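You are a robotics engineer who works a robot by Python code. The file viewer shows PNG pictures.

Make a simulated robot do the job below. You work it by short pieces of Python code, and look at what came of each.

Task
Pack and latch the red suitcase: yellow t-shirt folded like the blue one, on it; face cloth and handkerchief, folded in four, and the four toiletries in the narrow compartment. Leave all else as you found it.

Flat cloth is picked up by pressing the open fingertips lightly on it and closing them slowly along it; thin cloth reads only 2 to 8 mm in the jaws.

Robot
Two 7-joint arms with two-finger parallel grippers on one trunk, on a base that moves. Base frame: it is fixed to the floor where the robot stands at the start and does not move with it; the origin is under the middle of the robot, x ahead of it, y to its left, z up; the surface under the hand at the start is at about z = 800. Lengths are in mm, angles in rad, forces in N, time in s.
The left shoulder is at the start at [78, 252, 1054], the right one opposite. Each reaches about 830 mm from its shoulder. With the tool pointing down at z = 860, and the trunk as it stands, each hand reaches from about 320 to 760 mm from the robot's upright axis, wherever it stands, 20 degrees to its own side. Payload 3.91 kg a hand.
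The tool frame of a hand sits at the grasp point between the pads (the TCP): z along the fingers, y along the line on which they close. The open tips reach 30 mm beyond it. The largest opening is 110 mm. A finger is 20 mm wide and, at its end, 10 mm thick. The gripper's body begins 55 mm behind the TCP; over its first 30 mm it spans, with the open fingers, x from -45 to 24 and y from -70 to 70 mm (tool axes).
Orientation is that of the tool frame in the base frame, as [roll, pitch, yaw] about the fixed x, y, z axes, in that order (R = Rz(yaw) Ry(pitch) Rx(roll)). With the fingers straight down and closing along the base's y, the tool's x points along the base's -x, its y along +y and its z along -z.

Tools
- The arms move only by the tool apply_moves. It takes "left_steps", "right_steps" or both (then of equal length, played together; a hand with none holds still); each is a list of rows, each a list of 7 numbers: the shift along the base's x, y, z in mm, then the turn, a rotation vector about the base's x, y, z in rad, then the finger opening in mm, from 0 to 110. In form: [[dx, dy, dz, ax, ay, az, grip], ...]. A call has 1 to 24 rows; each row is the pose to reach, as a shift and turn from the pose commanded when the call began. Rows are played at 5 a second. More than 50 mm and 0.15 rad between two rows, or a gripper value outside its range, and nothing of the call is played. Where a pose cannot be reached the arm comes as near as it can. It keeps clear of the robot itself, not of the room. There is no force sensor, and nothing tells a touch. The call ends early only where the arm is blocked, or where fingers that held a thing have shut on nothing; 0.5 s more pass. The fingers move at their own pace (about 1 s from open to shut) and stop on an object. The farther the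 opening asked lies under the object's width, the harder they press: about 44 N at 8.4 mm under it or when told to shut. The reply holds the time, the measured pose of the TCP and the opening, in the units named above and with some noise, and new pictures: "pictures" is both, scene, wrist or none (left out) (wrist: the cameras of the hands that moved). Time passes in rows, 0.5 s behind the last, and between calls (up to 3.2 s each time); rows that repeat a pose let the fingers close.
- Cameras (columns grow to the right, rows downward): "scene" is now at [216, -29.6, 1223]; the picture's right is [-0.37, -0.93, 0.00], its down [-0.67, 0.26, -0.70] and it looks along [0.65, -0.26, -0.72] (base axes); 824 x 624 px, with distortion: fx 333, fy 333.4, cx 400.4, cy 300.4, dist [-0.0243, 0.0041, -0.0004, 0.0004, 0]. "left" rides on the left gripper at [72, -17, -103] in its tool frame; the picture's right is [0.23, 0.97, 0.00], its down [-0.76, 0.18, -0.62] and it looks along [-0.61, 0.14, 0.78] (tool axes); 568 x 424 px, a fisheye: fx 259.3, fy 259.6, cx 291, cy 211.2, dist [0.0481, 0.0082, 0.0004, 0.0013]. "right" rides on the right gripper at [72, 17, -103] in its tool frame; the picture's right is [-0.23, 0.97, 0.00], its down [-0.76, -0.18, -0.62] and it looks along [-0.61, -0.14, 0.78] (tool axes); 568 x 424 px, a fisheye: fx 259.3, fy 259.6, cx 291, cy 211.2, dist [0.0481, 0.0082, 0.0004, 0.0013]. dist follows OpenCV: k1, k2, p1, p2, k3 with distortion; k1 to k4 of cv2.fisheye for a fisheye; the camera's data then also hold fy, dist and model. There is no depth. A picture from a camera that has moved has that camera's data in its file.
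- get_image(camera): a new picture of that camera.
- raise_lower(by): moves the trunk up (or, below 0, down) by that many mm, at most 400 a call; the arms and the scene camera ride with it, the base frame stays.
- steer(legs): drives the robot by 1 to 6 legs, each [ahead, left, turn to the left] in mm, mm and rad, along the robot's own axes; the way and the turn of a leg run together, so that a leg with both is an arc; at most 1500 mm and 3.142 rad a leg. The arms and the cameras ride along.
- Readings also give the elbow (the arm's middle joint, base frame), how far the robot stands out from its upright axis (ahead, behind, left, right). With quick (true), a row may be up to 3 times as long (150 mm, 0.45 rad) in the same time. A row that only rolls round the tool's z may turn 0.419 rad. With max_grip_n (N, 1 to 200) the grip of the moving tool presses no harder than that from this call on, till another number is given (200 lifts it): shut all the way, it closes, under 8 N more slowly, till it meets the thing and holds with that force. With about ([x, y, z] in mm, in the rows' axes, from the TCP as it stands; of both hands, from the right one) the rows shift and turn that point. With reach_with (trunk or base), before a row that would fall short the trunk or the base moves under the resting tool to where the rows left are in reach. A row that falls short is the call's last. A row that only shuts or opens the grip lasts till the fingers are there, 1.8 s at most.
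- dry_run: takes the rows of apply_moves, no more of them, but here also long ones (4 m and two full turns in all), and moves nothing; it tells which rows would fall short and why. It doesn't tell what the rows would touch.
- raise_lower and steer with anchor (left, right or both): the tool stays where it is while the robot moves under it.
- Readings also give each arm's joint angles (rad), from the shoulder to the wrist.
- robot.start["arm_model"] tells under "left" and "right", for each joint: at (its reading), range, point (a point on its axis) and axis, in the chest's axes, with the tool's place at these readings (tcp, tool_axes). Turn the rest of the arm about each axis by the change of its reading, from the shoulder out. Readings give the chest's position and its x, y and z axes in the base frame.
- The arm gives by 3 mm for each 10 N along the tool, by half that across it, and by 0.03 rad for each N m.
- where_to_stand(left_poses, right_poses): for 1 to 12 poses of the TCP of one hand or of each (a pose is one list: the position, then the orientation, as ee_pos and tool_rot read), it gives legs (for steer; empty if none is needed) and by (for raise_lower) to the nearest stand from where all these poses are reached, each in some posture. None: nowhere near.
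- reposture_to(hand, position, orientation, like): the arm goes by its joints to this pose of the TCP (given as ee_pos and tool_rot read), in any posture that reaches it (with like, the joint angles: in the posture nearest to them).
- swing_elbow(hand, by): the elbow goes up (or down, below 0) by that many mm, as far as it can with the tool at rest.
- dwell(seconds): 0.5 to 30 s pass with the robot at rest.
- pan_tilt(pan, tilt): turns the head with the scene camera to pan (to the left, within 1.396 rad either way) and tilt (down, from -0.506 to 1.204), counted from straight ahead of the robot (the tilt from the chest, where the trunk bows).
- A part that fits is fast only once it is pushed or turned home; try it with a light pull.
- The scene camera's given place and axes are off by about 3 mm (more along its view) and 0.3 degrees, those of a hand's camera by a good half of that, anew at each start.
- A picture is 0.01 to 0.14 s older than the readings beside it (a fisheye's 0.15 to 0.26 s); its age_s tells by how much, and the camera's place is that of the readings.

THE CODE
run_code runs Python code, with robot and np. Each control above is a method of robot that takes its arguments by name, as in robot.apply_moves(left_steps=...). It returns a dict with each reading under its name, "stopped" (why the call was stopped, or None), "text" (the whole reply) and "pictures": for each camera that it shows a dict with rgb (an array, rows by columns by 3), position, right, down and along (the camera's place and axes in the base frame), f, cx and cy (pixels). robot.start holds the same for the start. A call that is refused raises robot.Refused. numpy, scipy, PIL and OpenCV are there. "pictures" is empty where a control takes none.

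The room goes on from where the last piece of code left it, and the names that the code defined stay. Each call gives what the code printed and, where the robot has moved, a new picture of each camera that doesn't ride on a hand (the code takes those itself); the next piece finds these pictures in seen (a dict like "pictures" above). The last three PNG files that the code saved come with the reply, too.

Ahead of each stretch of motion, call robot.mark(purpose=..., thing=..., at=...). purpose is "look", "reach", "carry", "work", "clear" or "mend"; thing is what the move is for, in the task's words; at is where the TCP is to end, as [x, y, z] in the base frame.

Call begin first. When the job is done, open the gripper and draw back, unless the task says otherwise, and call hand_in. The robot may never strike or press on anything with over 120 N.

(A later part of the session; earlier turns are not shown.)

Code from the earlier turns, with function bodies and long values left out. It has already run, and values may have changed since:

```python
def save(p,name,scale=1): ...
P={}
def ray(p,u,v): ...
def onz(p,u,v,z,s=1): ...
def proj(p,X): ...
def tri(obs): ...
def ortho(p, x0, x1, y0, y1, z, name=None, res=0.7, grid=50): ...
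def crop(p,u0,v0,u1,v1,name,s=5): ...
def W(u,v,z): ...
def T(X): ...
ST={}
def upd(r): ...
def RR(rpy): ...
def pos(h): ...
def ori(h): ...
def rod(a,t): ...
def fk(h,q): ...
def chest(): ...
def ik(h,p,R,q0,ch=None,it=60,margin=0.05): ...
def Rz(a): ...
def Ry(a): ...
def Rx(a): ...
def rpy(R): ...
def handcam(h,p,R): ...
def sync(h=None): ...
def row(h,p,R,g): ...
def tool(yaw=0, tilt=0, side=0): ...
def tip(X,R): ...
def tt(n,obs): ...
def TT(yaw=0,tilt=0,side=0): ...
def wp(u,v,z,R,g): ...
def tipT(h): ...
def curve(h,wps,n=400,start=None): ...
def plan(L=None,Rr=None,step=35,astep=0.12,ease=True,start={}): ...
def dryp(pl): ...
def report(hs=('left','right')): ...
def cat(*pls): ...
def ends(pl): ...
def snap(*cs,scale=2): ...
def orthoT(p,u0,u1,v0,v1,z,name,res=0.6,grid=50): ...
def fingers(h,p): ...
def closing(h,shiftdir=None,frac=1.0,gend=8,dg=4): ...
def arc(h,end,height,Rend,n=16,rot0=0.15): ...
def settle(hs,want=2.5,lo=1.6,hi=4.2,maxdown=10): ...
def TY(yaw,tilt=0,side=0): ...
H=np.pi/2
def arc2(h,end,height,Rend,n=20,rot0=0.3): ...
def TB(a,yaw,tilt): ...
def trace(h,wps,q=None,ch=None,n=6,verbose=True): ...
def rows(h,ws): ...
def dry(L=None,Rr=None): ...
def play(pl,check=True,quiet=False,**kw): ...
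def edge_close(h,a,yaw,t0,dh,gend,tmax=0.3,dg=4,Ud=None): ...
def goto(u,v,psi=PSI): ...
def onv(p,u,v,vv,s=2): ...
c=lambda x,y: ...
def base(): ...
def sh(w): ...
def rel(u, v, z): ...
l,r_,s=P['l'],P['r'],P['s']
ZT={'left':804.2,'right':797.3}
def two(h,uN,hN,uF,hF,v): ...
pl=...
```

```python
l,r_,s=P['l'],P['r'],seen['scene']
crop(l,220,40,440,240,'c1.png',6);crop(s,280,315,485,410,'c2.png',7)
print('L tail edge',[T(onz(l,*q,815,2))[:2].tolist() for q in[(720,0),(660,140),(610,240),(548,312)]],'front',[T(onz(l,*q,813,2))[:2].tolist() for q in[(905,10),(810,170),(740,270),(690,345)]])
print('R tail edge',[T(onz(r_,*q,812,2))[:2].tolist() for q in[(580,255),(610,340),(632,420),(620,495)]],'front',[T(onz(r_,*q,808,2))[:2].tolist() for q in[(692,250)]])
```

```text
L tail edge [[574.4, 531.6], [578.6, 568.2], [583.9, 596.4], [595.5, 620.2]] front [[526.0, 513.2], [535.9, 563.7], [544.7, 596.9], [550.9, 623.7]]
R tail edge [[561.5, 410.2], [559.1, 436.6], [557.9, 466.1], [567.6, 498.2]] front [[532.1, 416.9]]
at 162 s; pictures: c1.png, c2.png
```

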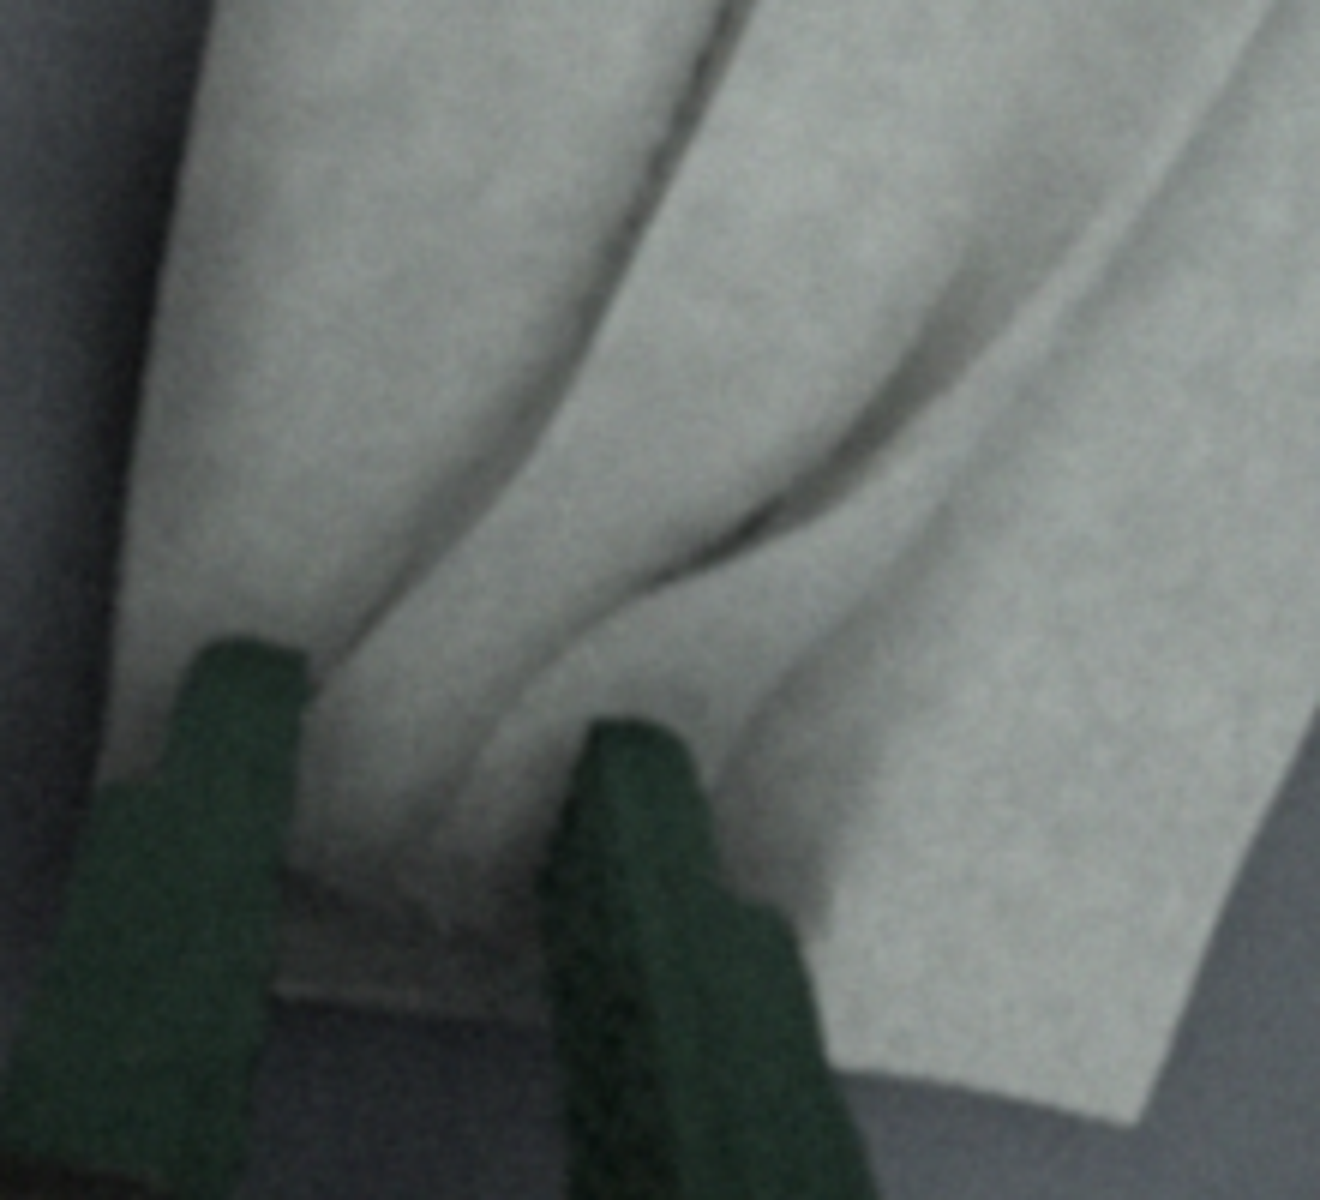

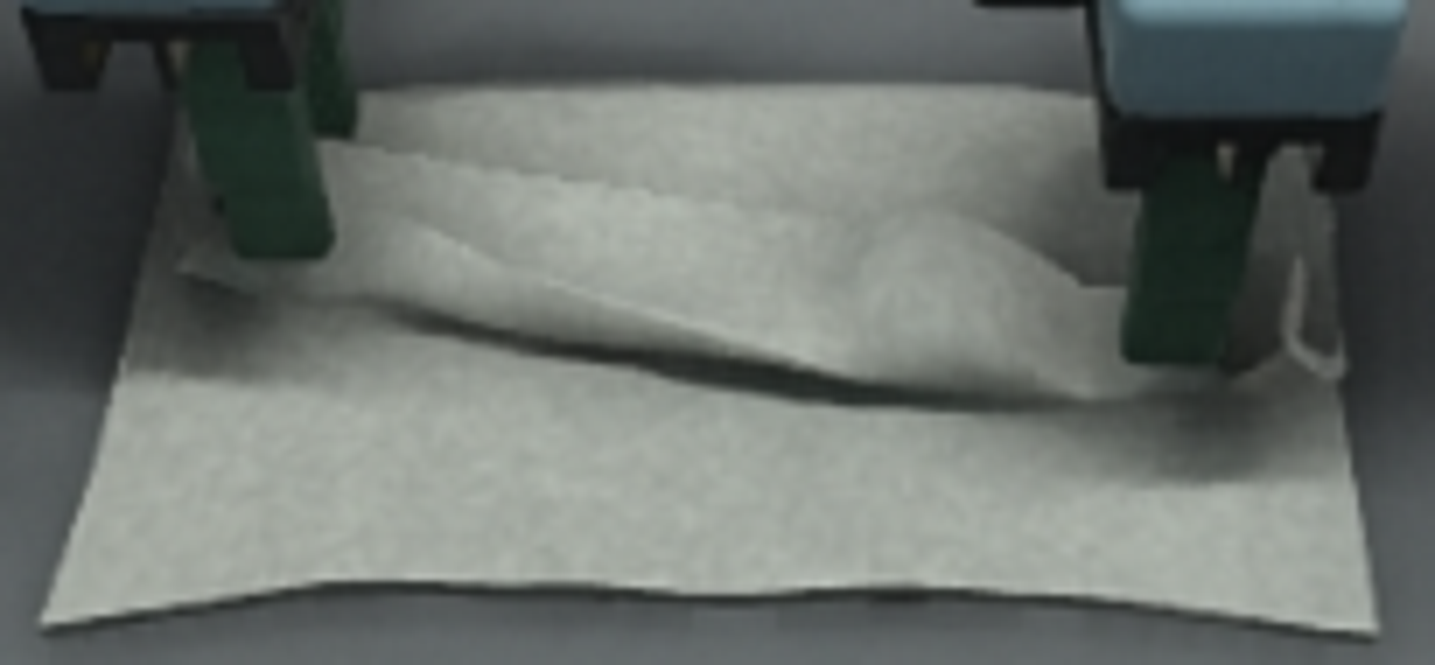

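```python
robot.mark(purpose='mend',thing='face cloth, roll out the turned-back edge',at=W(548,622,840).round().tolist())
L=[two('left',571,17,596,14,628),two('left',572,30,597,27,627),two('left',587,30,604,27,622),two('left',587,17,604,14,622),two('left',587,8,604,5.5,622)]
Rr=[two('right',546,17,590,14,436),two('right',547,30,591,27,436),two('right',557,30,600,27,436),two('right',557,17,600,14,436),two('right',557,8.5,600,4.5,436)]
play({'left':L,'right':Rr},quiet=True)
n=12
L=[two('left',587+(496-587)*i/n,8 if i<n-2 else 7,604,5.0,622) for i in range(1,n+1)]
Rr=[two('right',557+(494-557)*i/n,8.5 if i<n-3 else 7,600,4.5,436) for i in range(1,n+1)]
print(L[-1][2],Rr[-1][2])
play({'left':L,'right':Rr});snap('left','right','scene');crop(P['s'],270,315,490,425,'scene.png',7)
```

```text
108.01851693112621 106.02947703351177
left tip [550.5 622.2 811.6] err [0.6 0.4 1.4] [-0.006  0.004  0.003] gap 107.3 q [2.19, 0.54, -1.7, 1.79, -1.53, 1.46, -0.32]
right tip [546.8 436.6 804.5] err [-0.2  0.6  1.5] [-0.    -0.001  0.001] gap 105.8 q [2.13, 0.41, -1.66, 1.73, 1.57, -1.49, -0.26]
pic l_80
pic r_81
pic s_82
at 166 s; pictures: scene, left.png, right.png, scene.png
```

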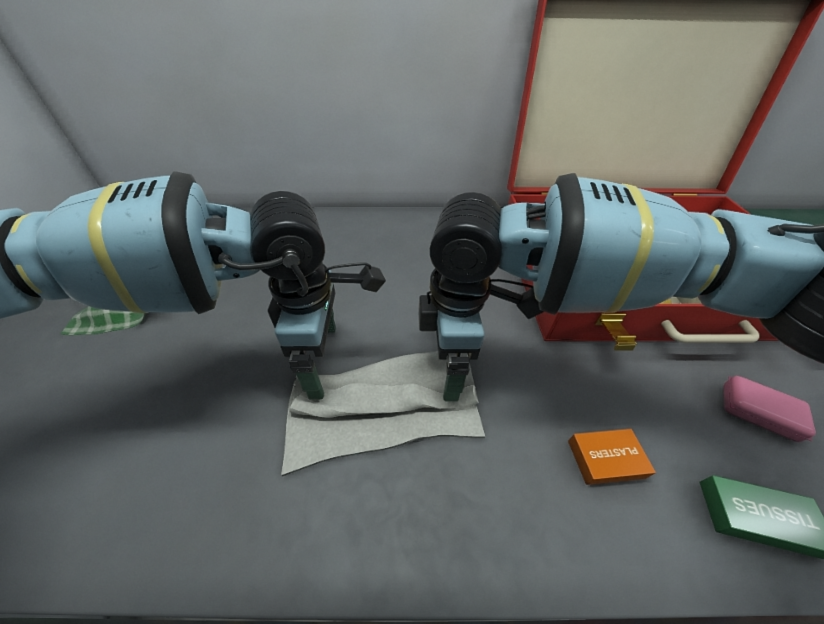

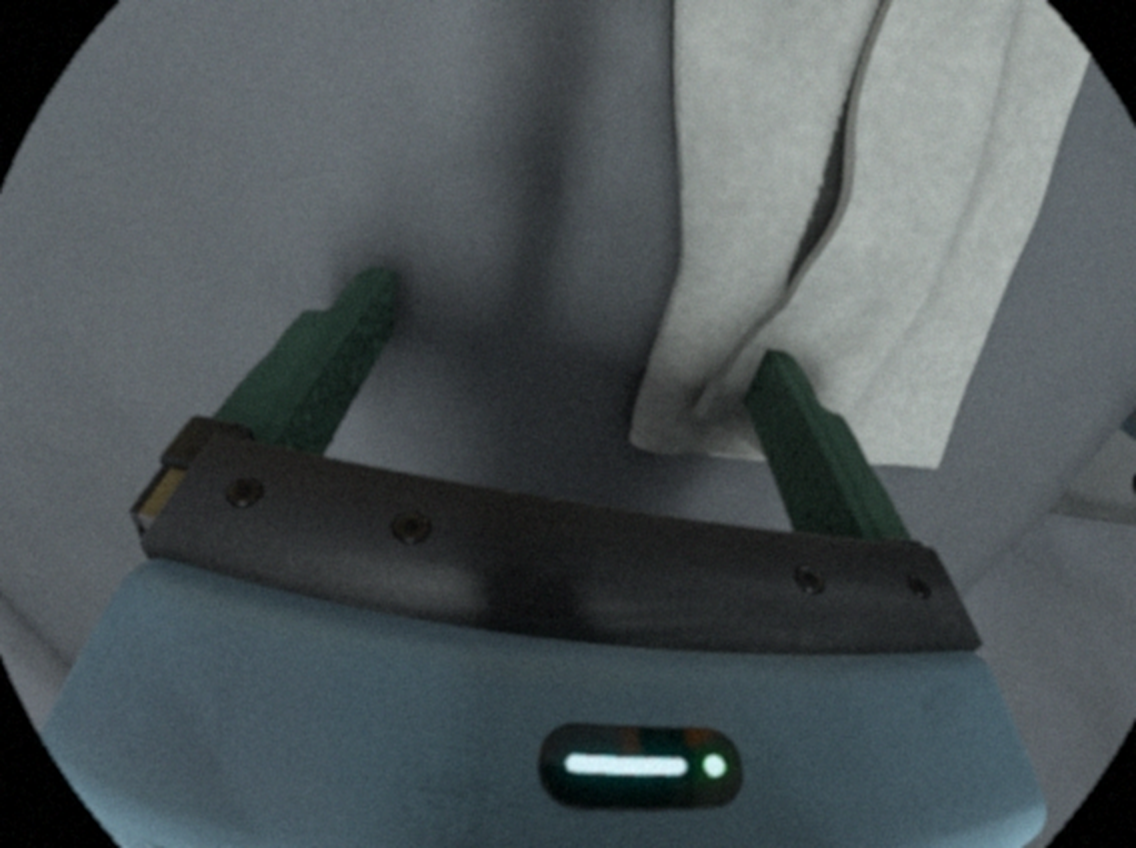

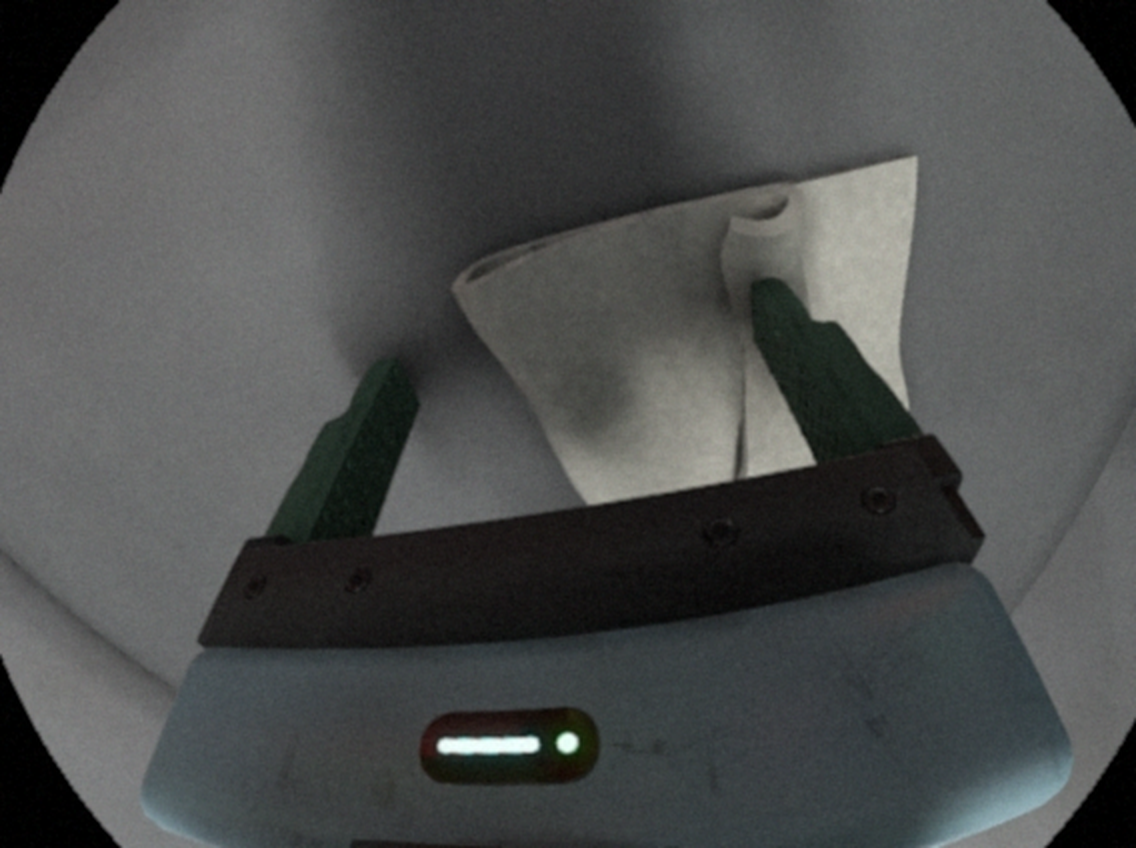

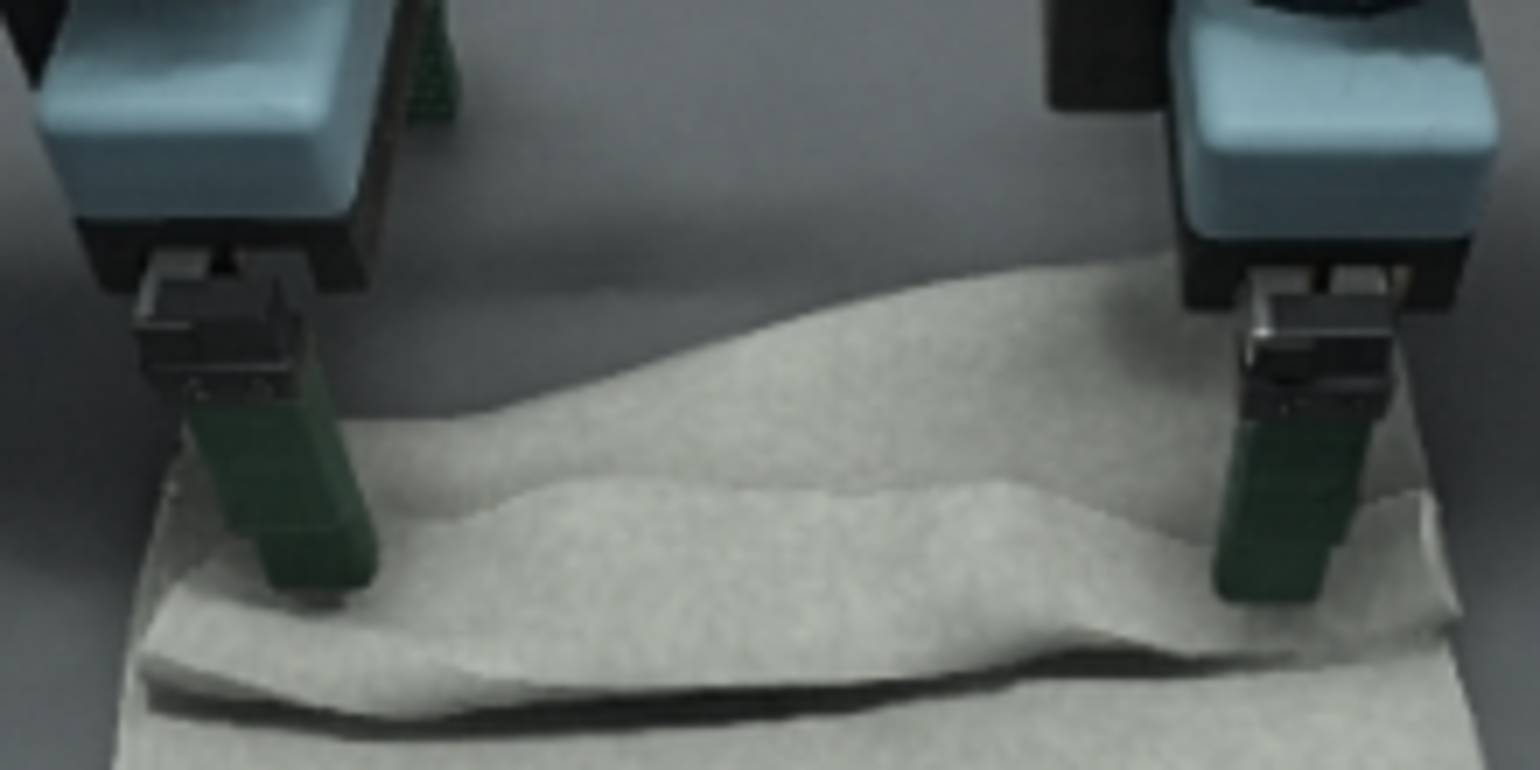

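```python
s=P['s'];cs=[T(onz(s,*q,803)) for q in[(281.5,474),(485,436),(318,463),(465,436)]];print(cs)
aC=0.18
def Pc(c,du,dv,a): # point from corner c along the cloth's own axes
    return c[0]+du*np.cos(a)-dv*np.sin(a),c[1]+du*np.sin(a)+dv*np.cos(a)
Rc=TB(aC,H,-0.15)
pL=Pc(cs[0],-2,-20,aC);pR=Pc(cs[1],-2,20,aC);print(pL,pR)
pl=plan([two('left',496,30,604,28,622),wp(470,630,ZT['left']+45,TB(aC/2,H,-0.08),60),wp(*pL,ZT['left']+30,Rc,40)],[two('right',494,30,600,28,436),wp(490,428,ZT['right']+45,TB(aC/2,H,-0.08),60),wp(*pR,ZT['right']+30,Rc,40)],step=28)
robot.mark(purpose='mend',thing='face cloth, near corners',at=pl['left'][-1][0].round().tolist())
if play(pl): snap('scene','left','right')
```

```text
[array([397.5, 646.9, 803. ]), array([443.2, 398.4, 803. ]), array([410.2, 605.7, 803. ]), array([443.3, 423.9, 803. ])]
(np.float64(399.11290408294025), np.float64(626.8650669973858)) (np.float64(437.65172114590723), np.float64(417.71881470891077))
left tip [398.8 627.6 833.2] err [-0.2  0.7 -1.1] [ 0.002  0.004 -0.001] gap 40.3 q [2.23, 0.66, -1.67, 2.26, -1.4, 1.46, 0.19]
right tip [437.4 418.2 827.2] err [-0.4  0.5 -0.1] [ 0.002 -0.003  0.004] gap 39.9 q [2.18, 0.51, -1.64, 2.07, 1.72, -1.54, -0.2]
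pic s_83
pic l_84
pic r_85
at 169 s; pictures: scene, scene.png, left.png, right.png
```

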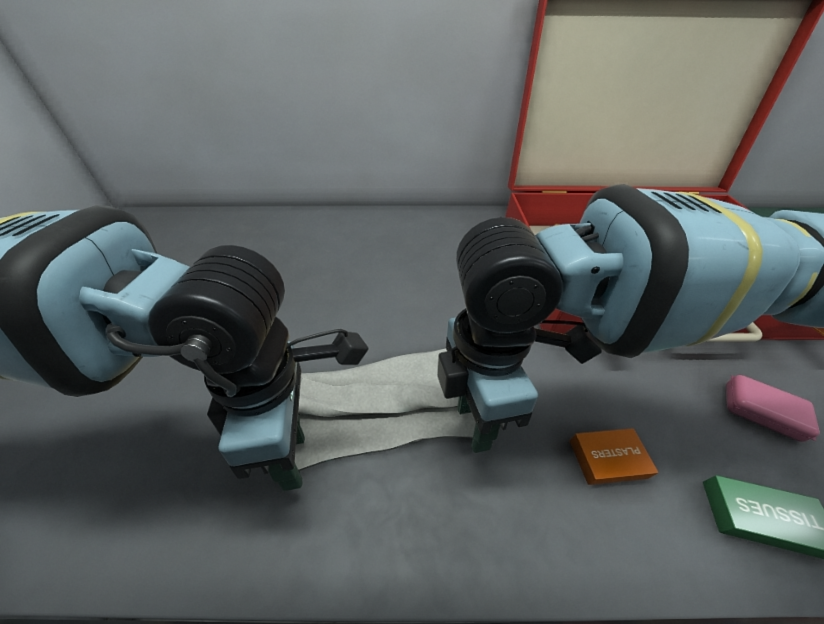

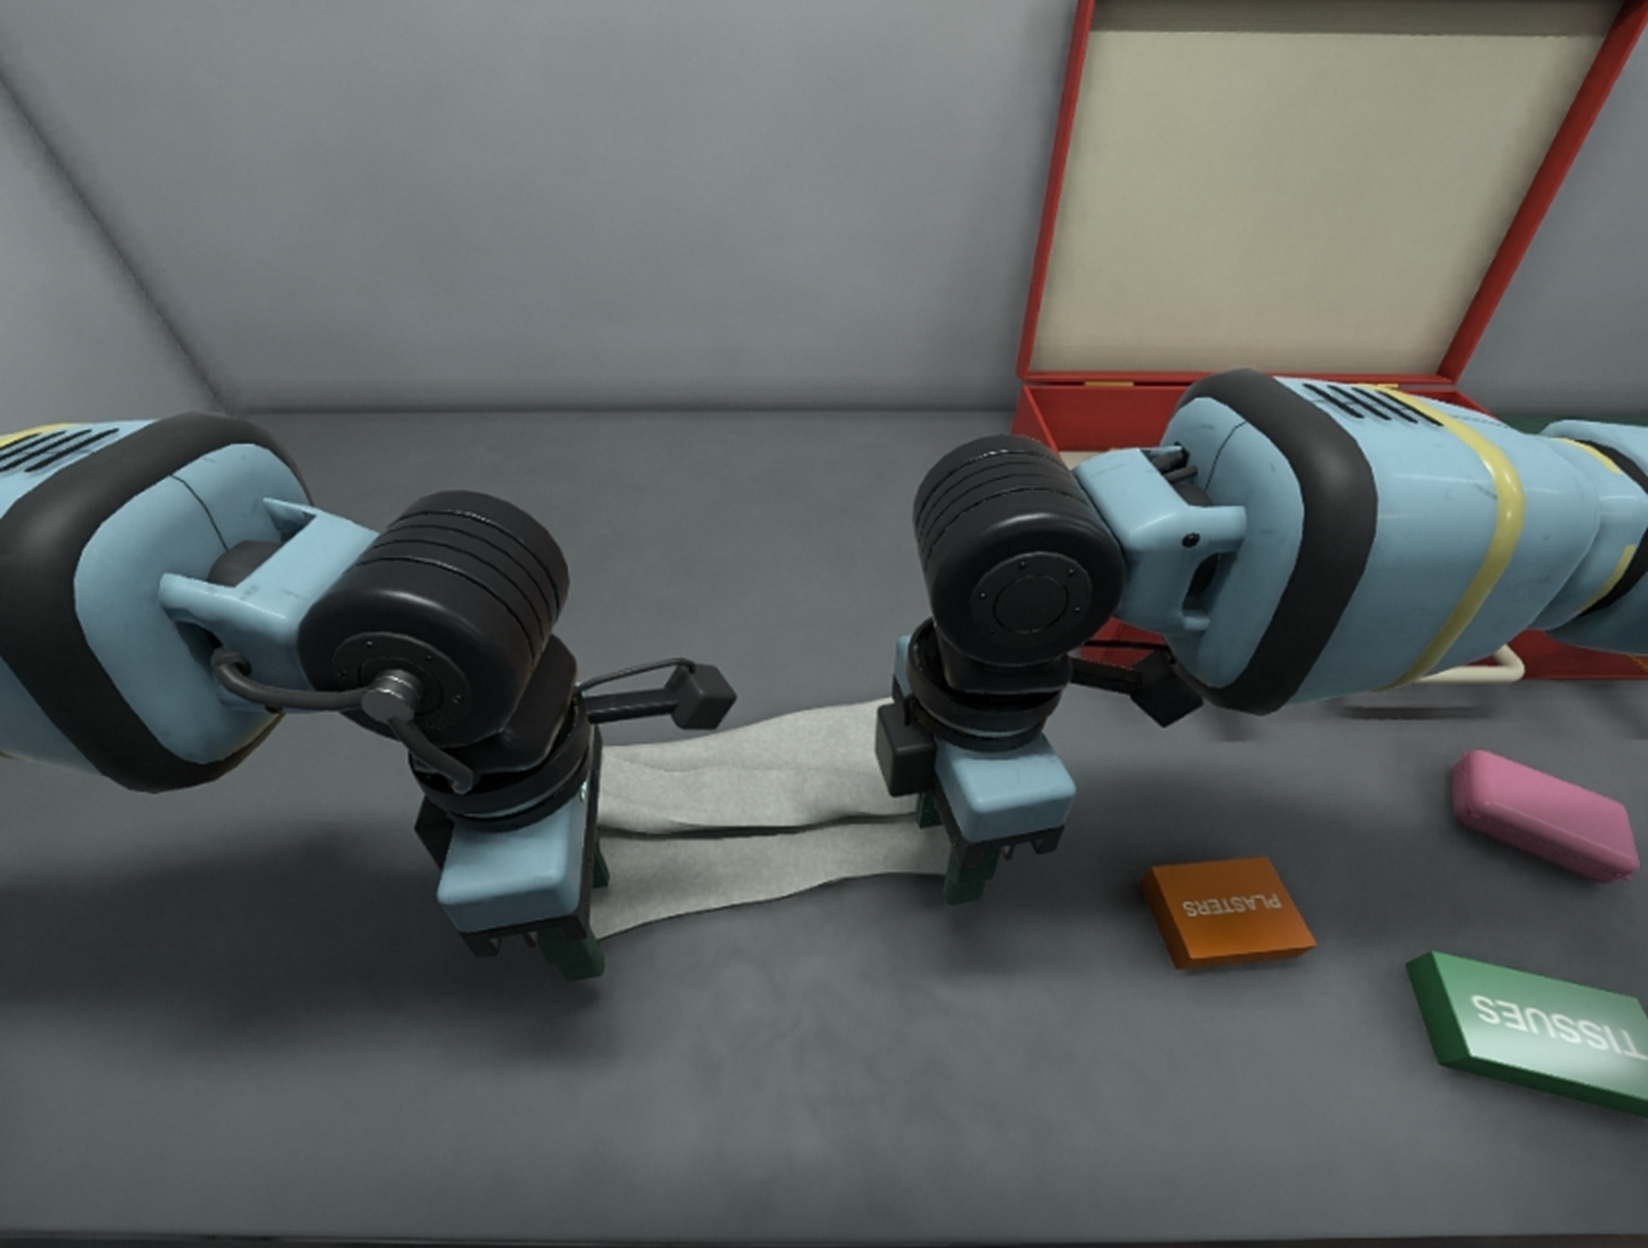

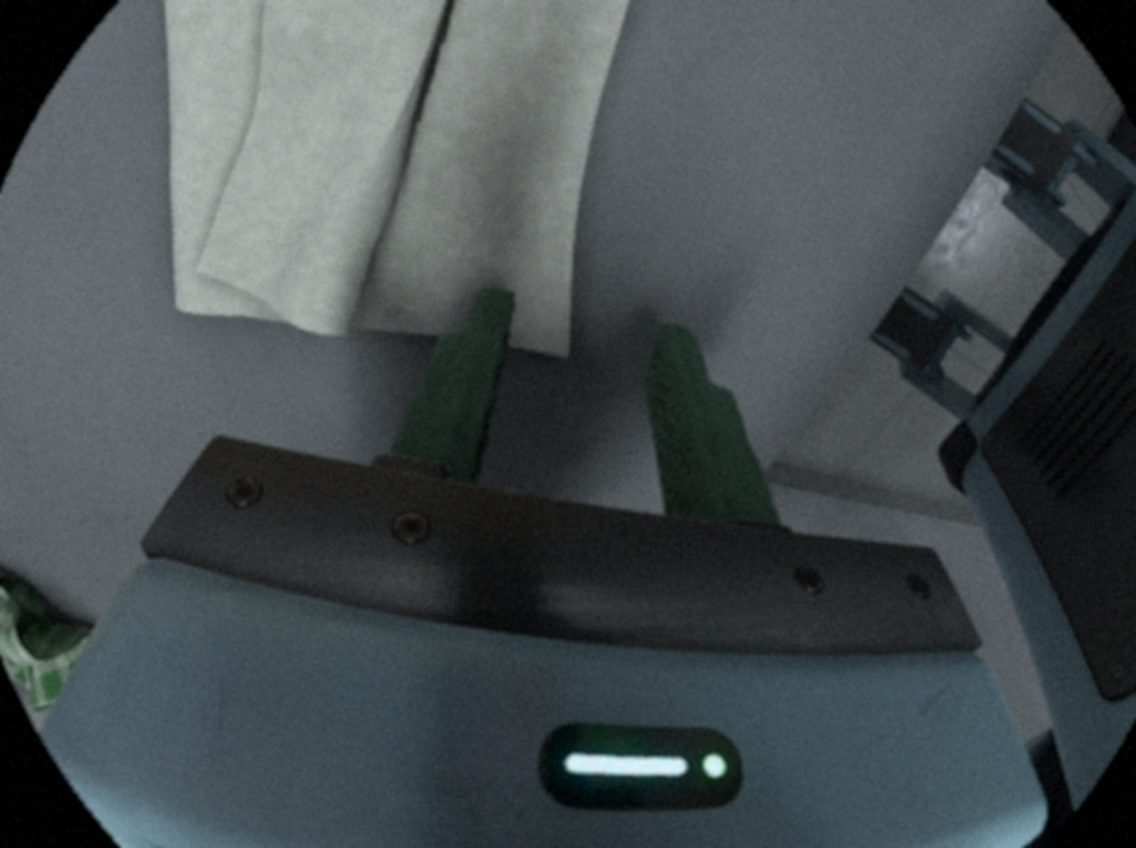

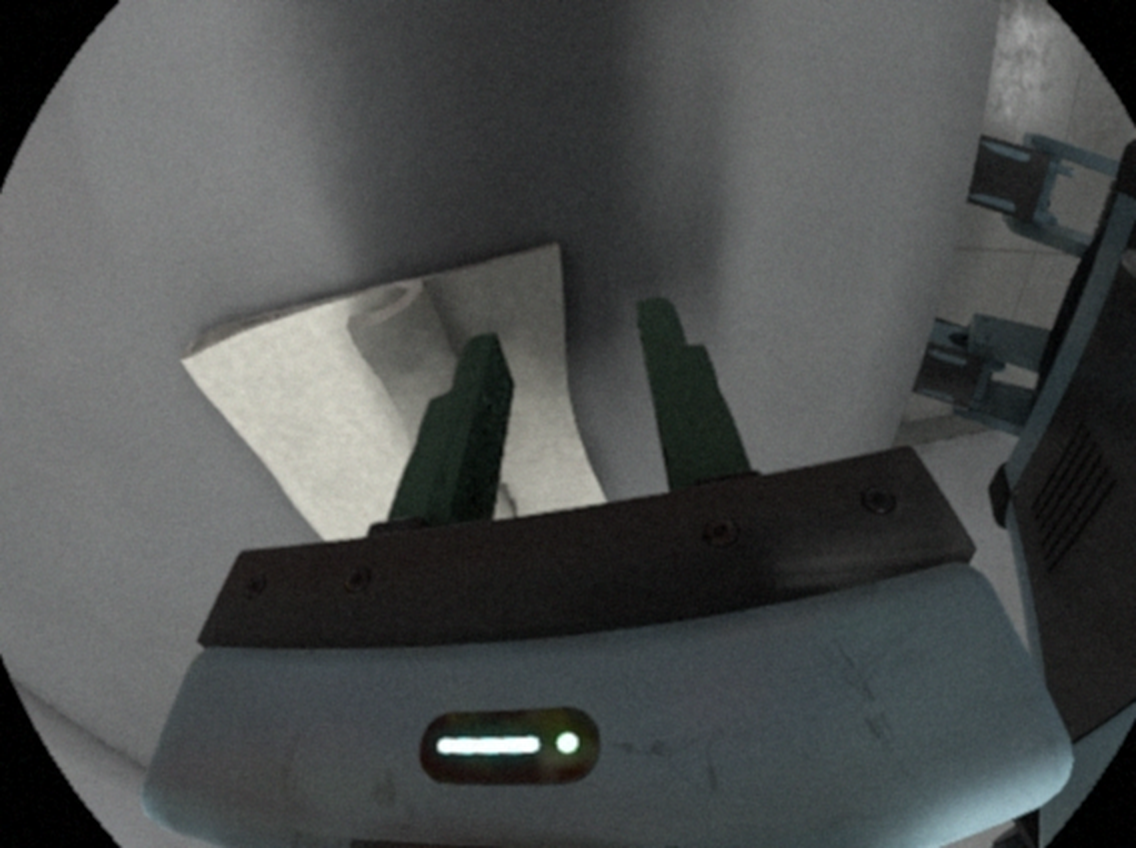

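```python
import inspect
snap('left','right','scene')
report()
print({k:v for k,v in ST.items()})
```

```text
pic l_86
pic r_87
pic s_88
left tip [398.8 627.6 833.2] err [-0.2  0.7 -1.1] [ 0.002  0.004 -0.001] gap 40.3 q [2.23, 0.66, -1.67, 2.26, -1.4, 1.46, 0.19]
right tip [437.4 418.2 827.2] err [-0.4  0.5 -0.1] [ 0.002 -0.003  0.004] gap 39.9 q [2.18, 0.51, -1.64, 2.07, 1.72, -1.54, -0.2]
{'time': 168.6, 'left_ee_pos': [464.0, 585.0, 862.8], 'left_tool_rot': [2.988, 0.002, -1.492], 'left_finger_gap': 40.3, 'left_joint angles': [2.232, 0.663, -1.67, 2.264, -1.395, 1.464, 0.187], 'left_elbow': [501.2, 895.2, 1073.9], 'right_ee_pos': [481.3, 372.8, 856.9], 'right_tool_rot': [2.995, 0.002, -1.487], 'right_finger_gap': 39.9, 'right_joint angles': [2.185, 0.511, -1.639, 2.07, 1.723, -1.539, -0.202], 'right_elbow': [445.0, 73.0, 1062.8], 'trunk travel left (down, up)': [-317.0, 197.0], 'robot x, y, heading': [102.9, 499.7, -0.095], 'stands out': [480.0, 310.0, 500.0, 450.0], 'chest position': [163.0, 492.5, 1063.1], 'chest axes': [[0.8362, -0.0825, -0.5422], [0.0981, 0.9952, -0.0002], [0.5396, -0.053, 0.8403]], 'head pan, tilt': [-0.002, 0.798], "left joints allow a turn about the tool's z of": [3.142, -2.793], "right joints allow a turn about the tool's z of": [3.665, -2.793], 'stopped in row 10 (left hand)': 'the held thing left the tool; the commanded pose is now the measured one'}
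at 169 s; pictures: left.png, right.png, scene.png
```

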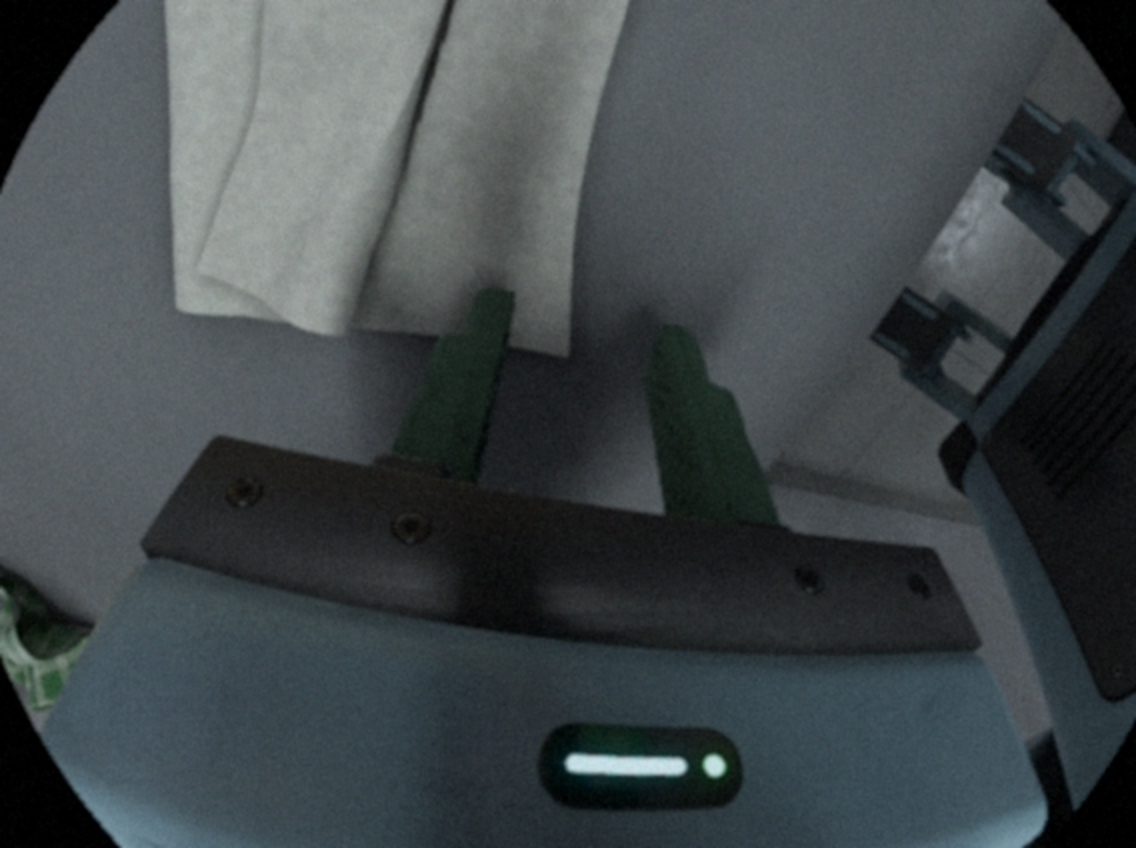

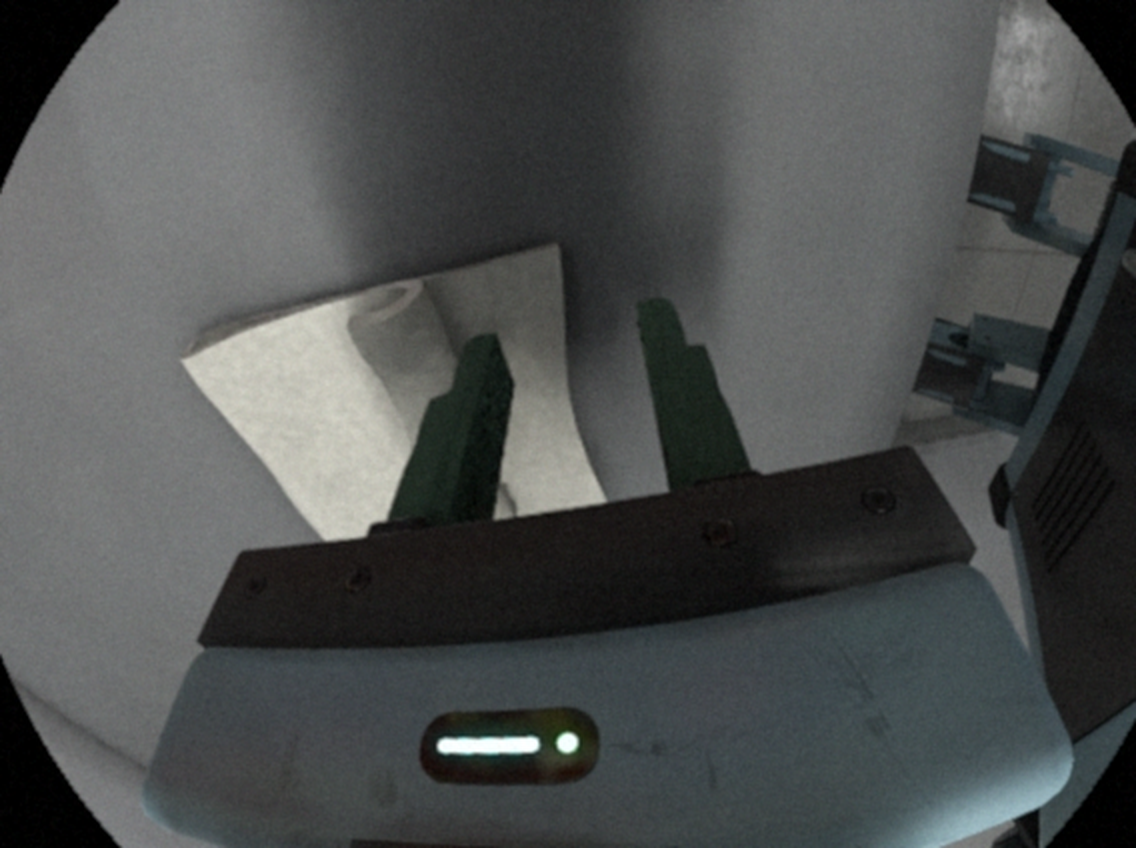

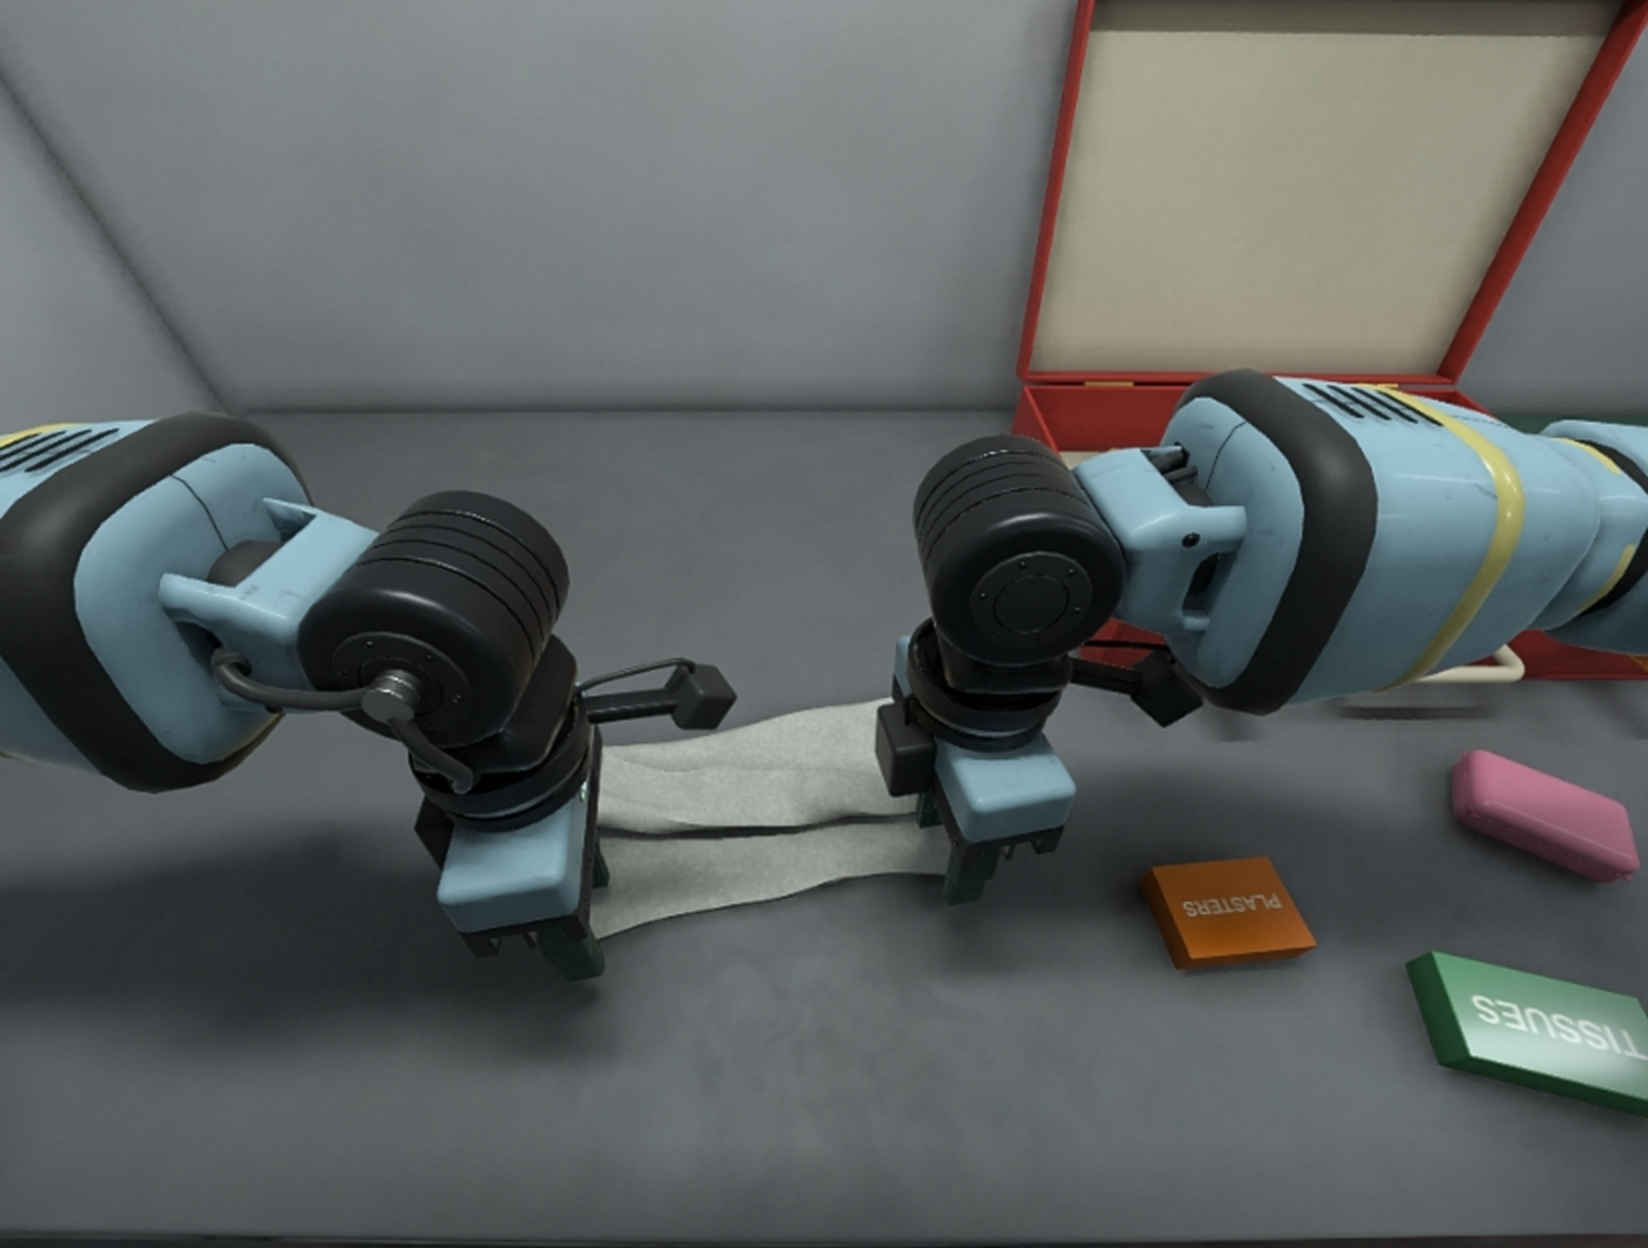

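```python
for n,(a,b),z in [('Lcorner',(569,357),806),('Ledge',(577,220),806),('Ledge2',(627,5),806),('LZ',(345,335),812),('LZ2',(400,190),812),('LZ3',(368,290),808),('Ltail',(198,268),816),('Lfold',(178,308),809),('Lfold2',(168,100),809)]:
    print(n,T(onz(P['l'],a,b,z,2)))
for n,(a,b),z in [('Rcorner',(558,243),800),('Redge',(567,385),800),('Redge2',(603,495),800),('RZ',(425,282),806),('RZ2',(455,350),806),('Rtail',(350,320),812),('Rfold',(183,357),803)]:
    print(n,T(onz(P['r'],a,b,z,2)))
orthoT(P['l'],360,600,450,700,807,'a.png',res=0.3,grid=20)
orthoT(P['r'],400,620,360,560,801,'b.png',res=0.3,grid=20)
```

```text
Lcorner [389.6 650.  806. ]
Ledge [407.  602.1 806. ]
Ledge2 [419.8 538.2 806. ]
LZ [466.9 660.4 812. ]
LZ2 [460.2 608.3 812. ]
LZ3 [462.8 644.2 808. ]
Ltail [517.6 646.4 816. ]
Lfold [528.5 667.4 809. ]
Lfold2 [535.2 599.1 809. ]
Rcorner [440.2 397.8 800. ]
Redge [440.6 451.9 800. ]
Redge2 [428.4 511.6 800. ]
RZ [483.2 403.4 806. ]
RZ2 [477.9 428.7 806. ]
Rtail [508.2 409.9 812. ]
Rfold [580.5 415.8 803. ]
at 169 s; pictures: a.png, b.png
```

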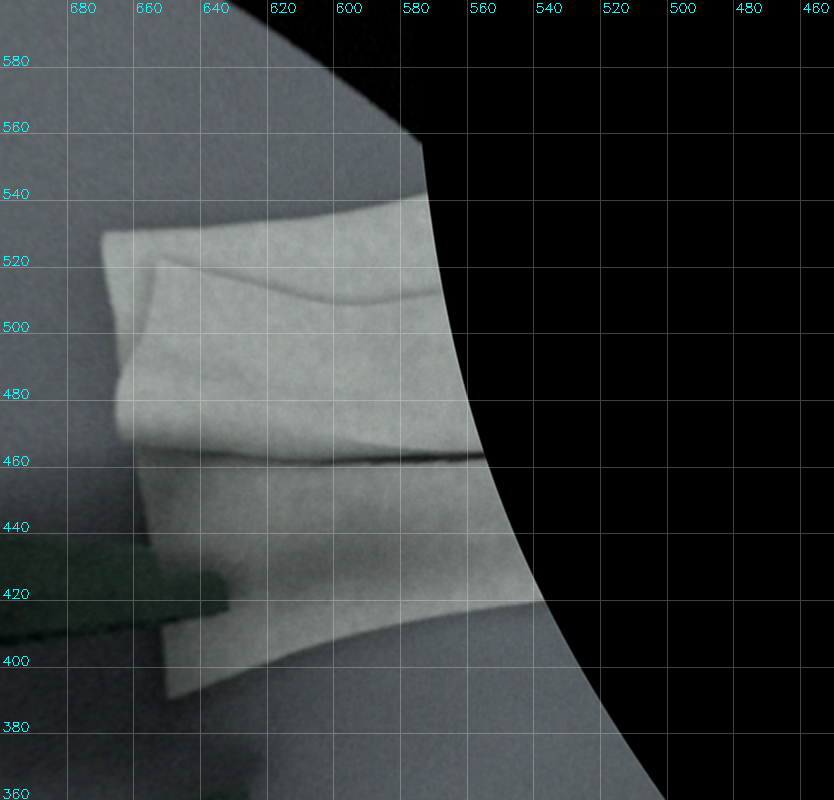

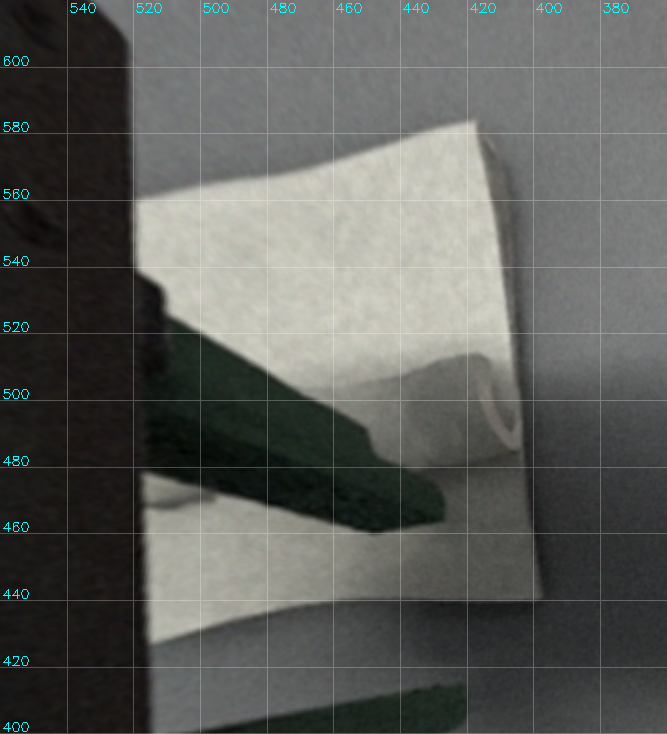

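```python
aC=0.18;Rc=TB(aC,H,-0.15);Rv=TB(aC,H,0)
eL=(396.5,631.0);eR=(440.3,418.0)
gl=Pc(eL,32,0,aC);gr=Pc(eR,32,0,aC)
robot.mark(purpose='reach',thing='face cloth',at=W(*gl,835).tolist())
L=[wp(*Pc(eL,14,0,aC),803.5+12,Rc,41),wp(*Pc(eL,30,0,aC),803.5+10.5,Rc,41),wp(*gl,803.5+5.5,Rv,41)]
R_=[wp(*Pc(eR,5,0,aC),797.3+11,Rc,41),wp(*Pc(eR,31,0,aC),797.3+10.3,Rc,41),wp(*gr,797.3+5.5,Rv,41)]
pl=plan(L,R_,step=9,astep=0.08)
pl['left'].append(wp(*gl,803.5+2,Rv,41));pl['right'].append(wp(*gr,797.3+2,Rv,41))
print(len(pl['left']))
play(pl)
snap('left','right')
```

```text
10
left tip [428.  637.  806.2] err [-0.   0.3  0.7] [ 0.    -0.002 -0.001] gap 40.1 q [2.21, 0.67, -1.74, 2.28, -1.62, 1.44, 0.21]
right tip [471.4 424.3 800.7] err [-0.7  0.5  1.4] [ 0.001 -0.009  0.004] gap 39.7 q [2.14, 0.51, -1.68, 2.06, 1.51, -1.47, -0.2]
pic l_89
pic r_90
at 171 s; pictures: scene, left.png, right.png
```

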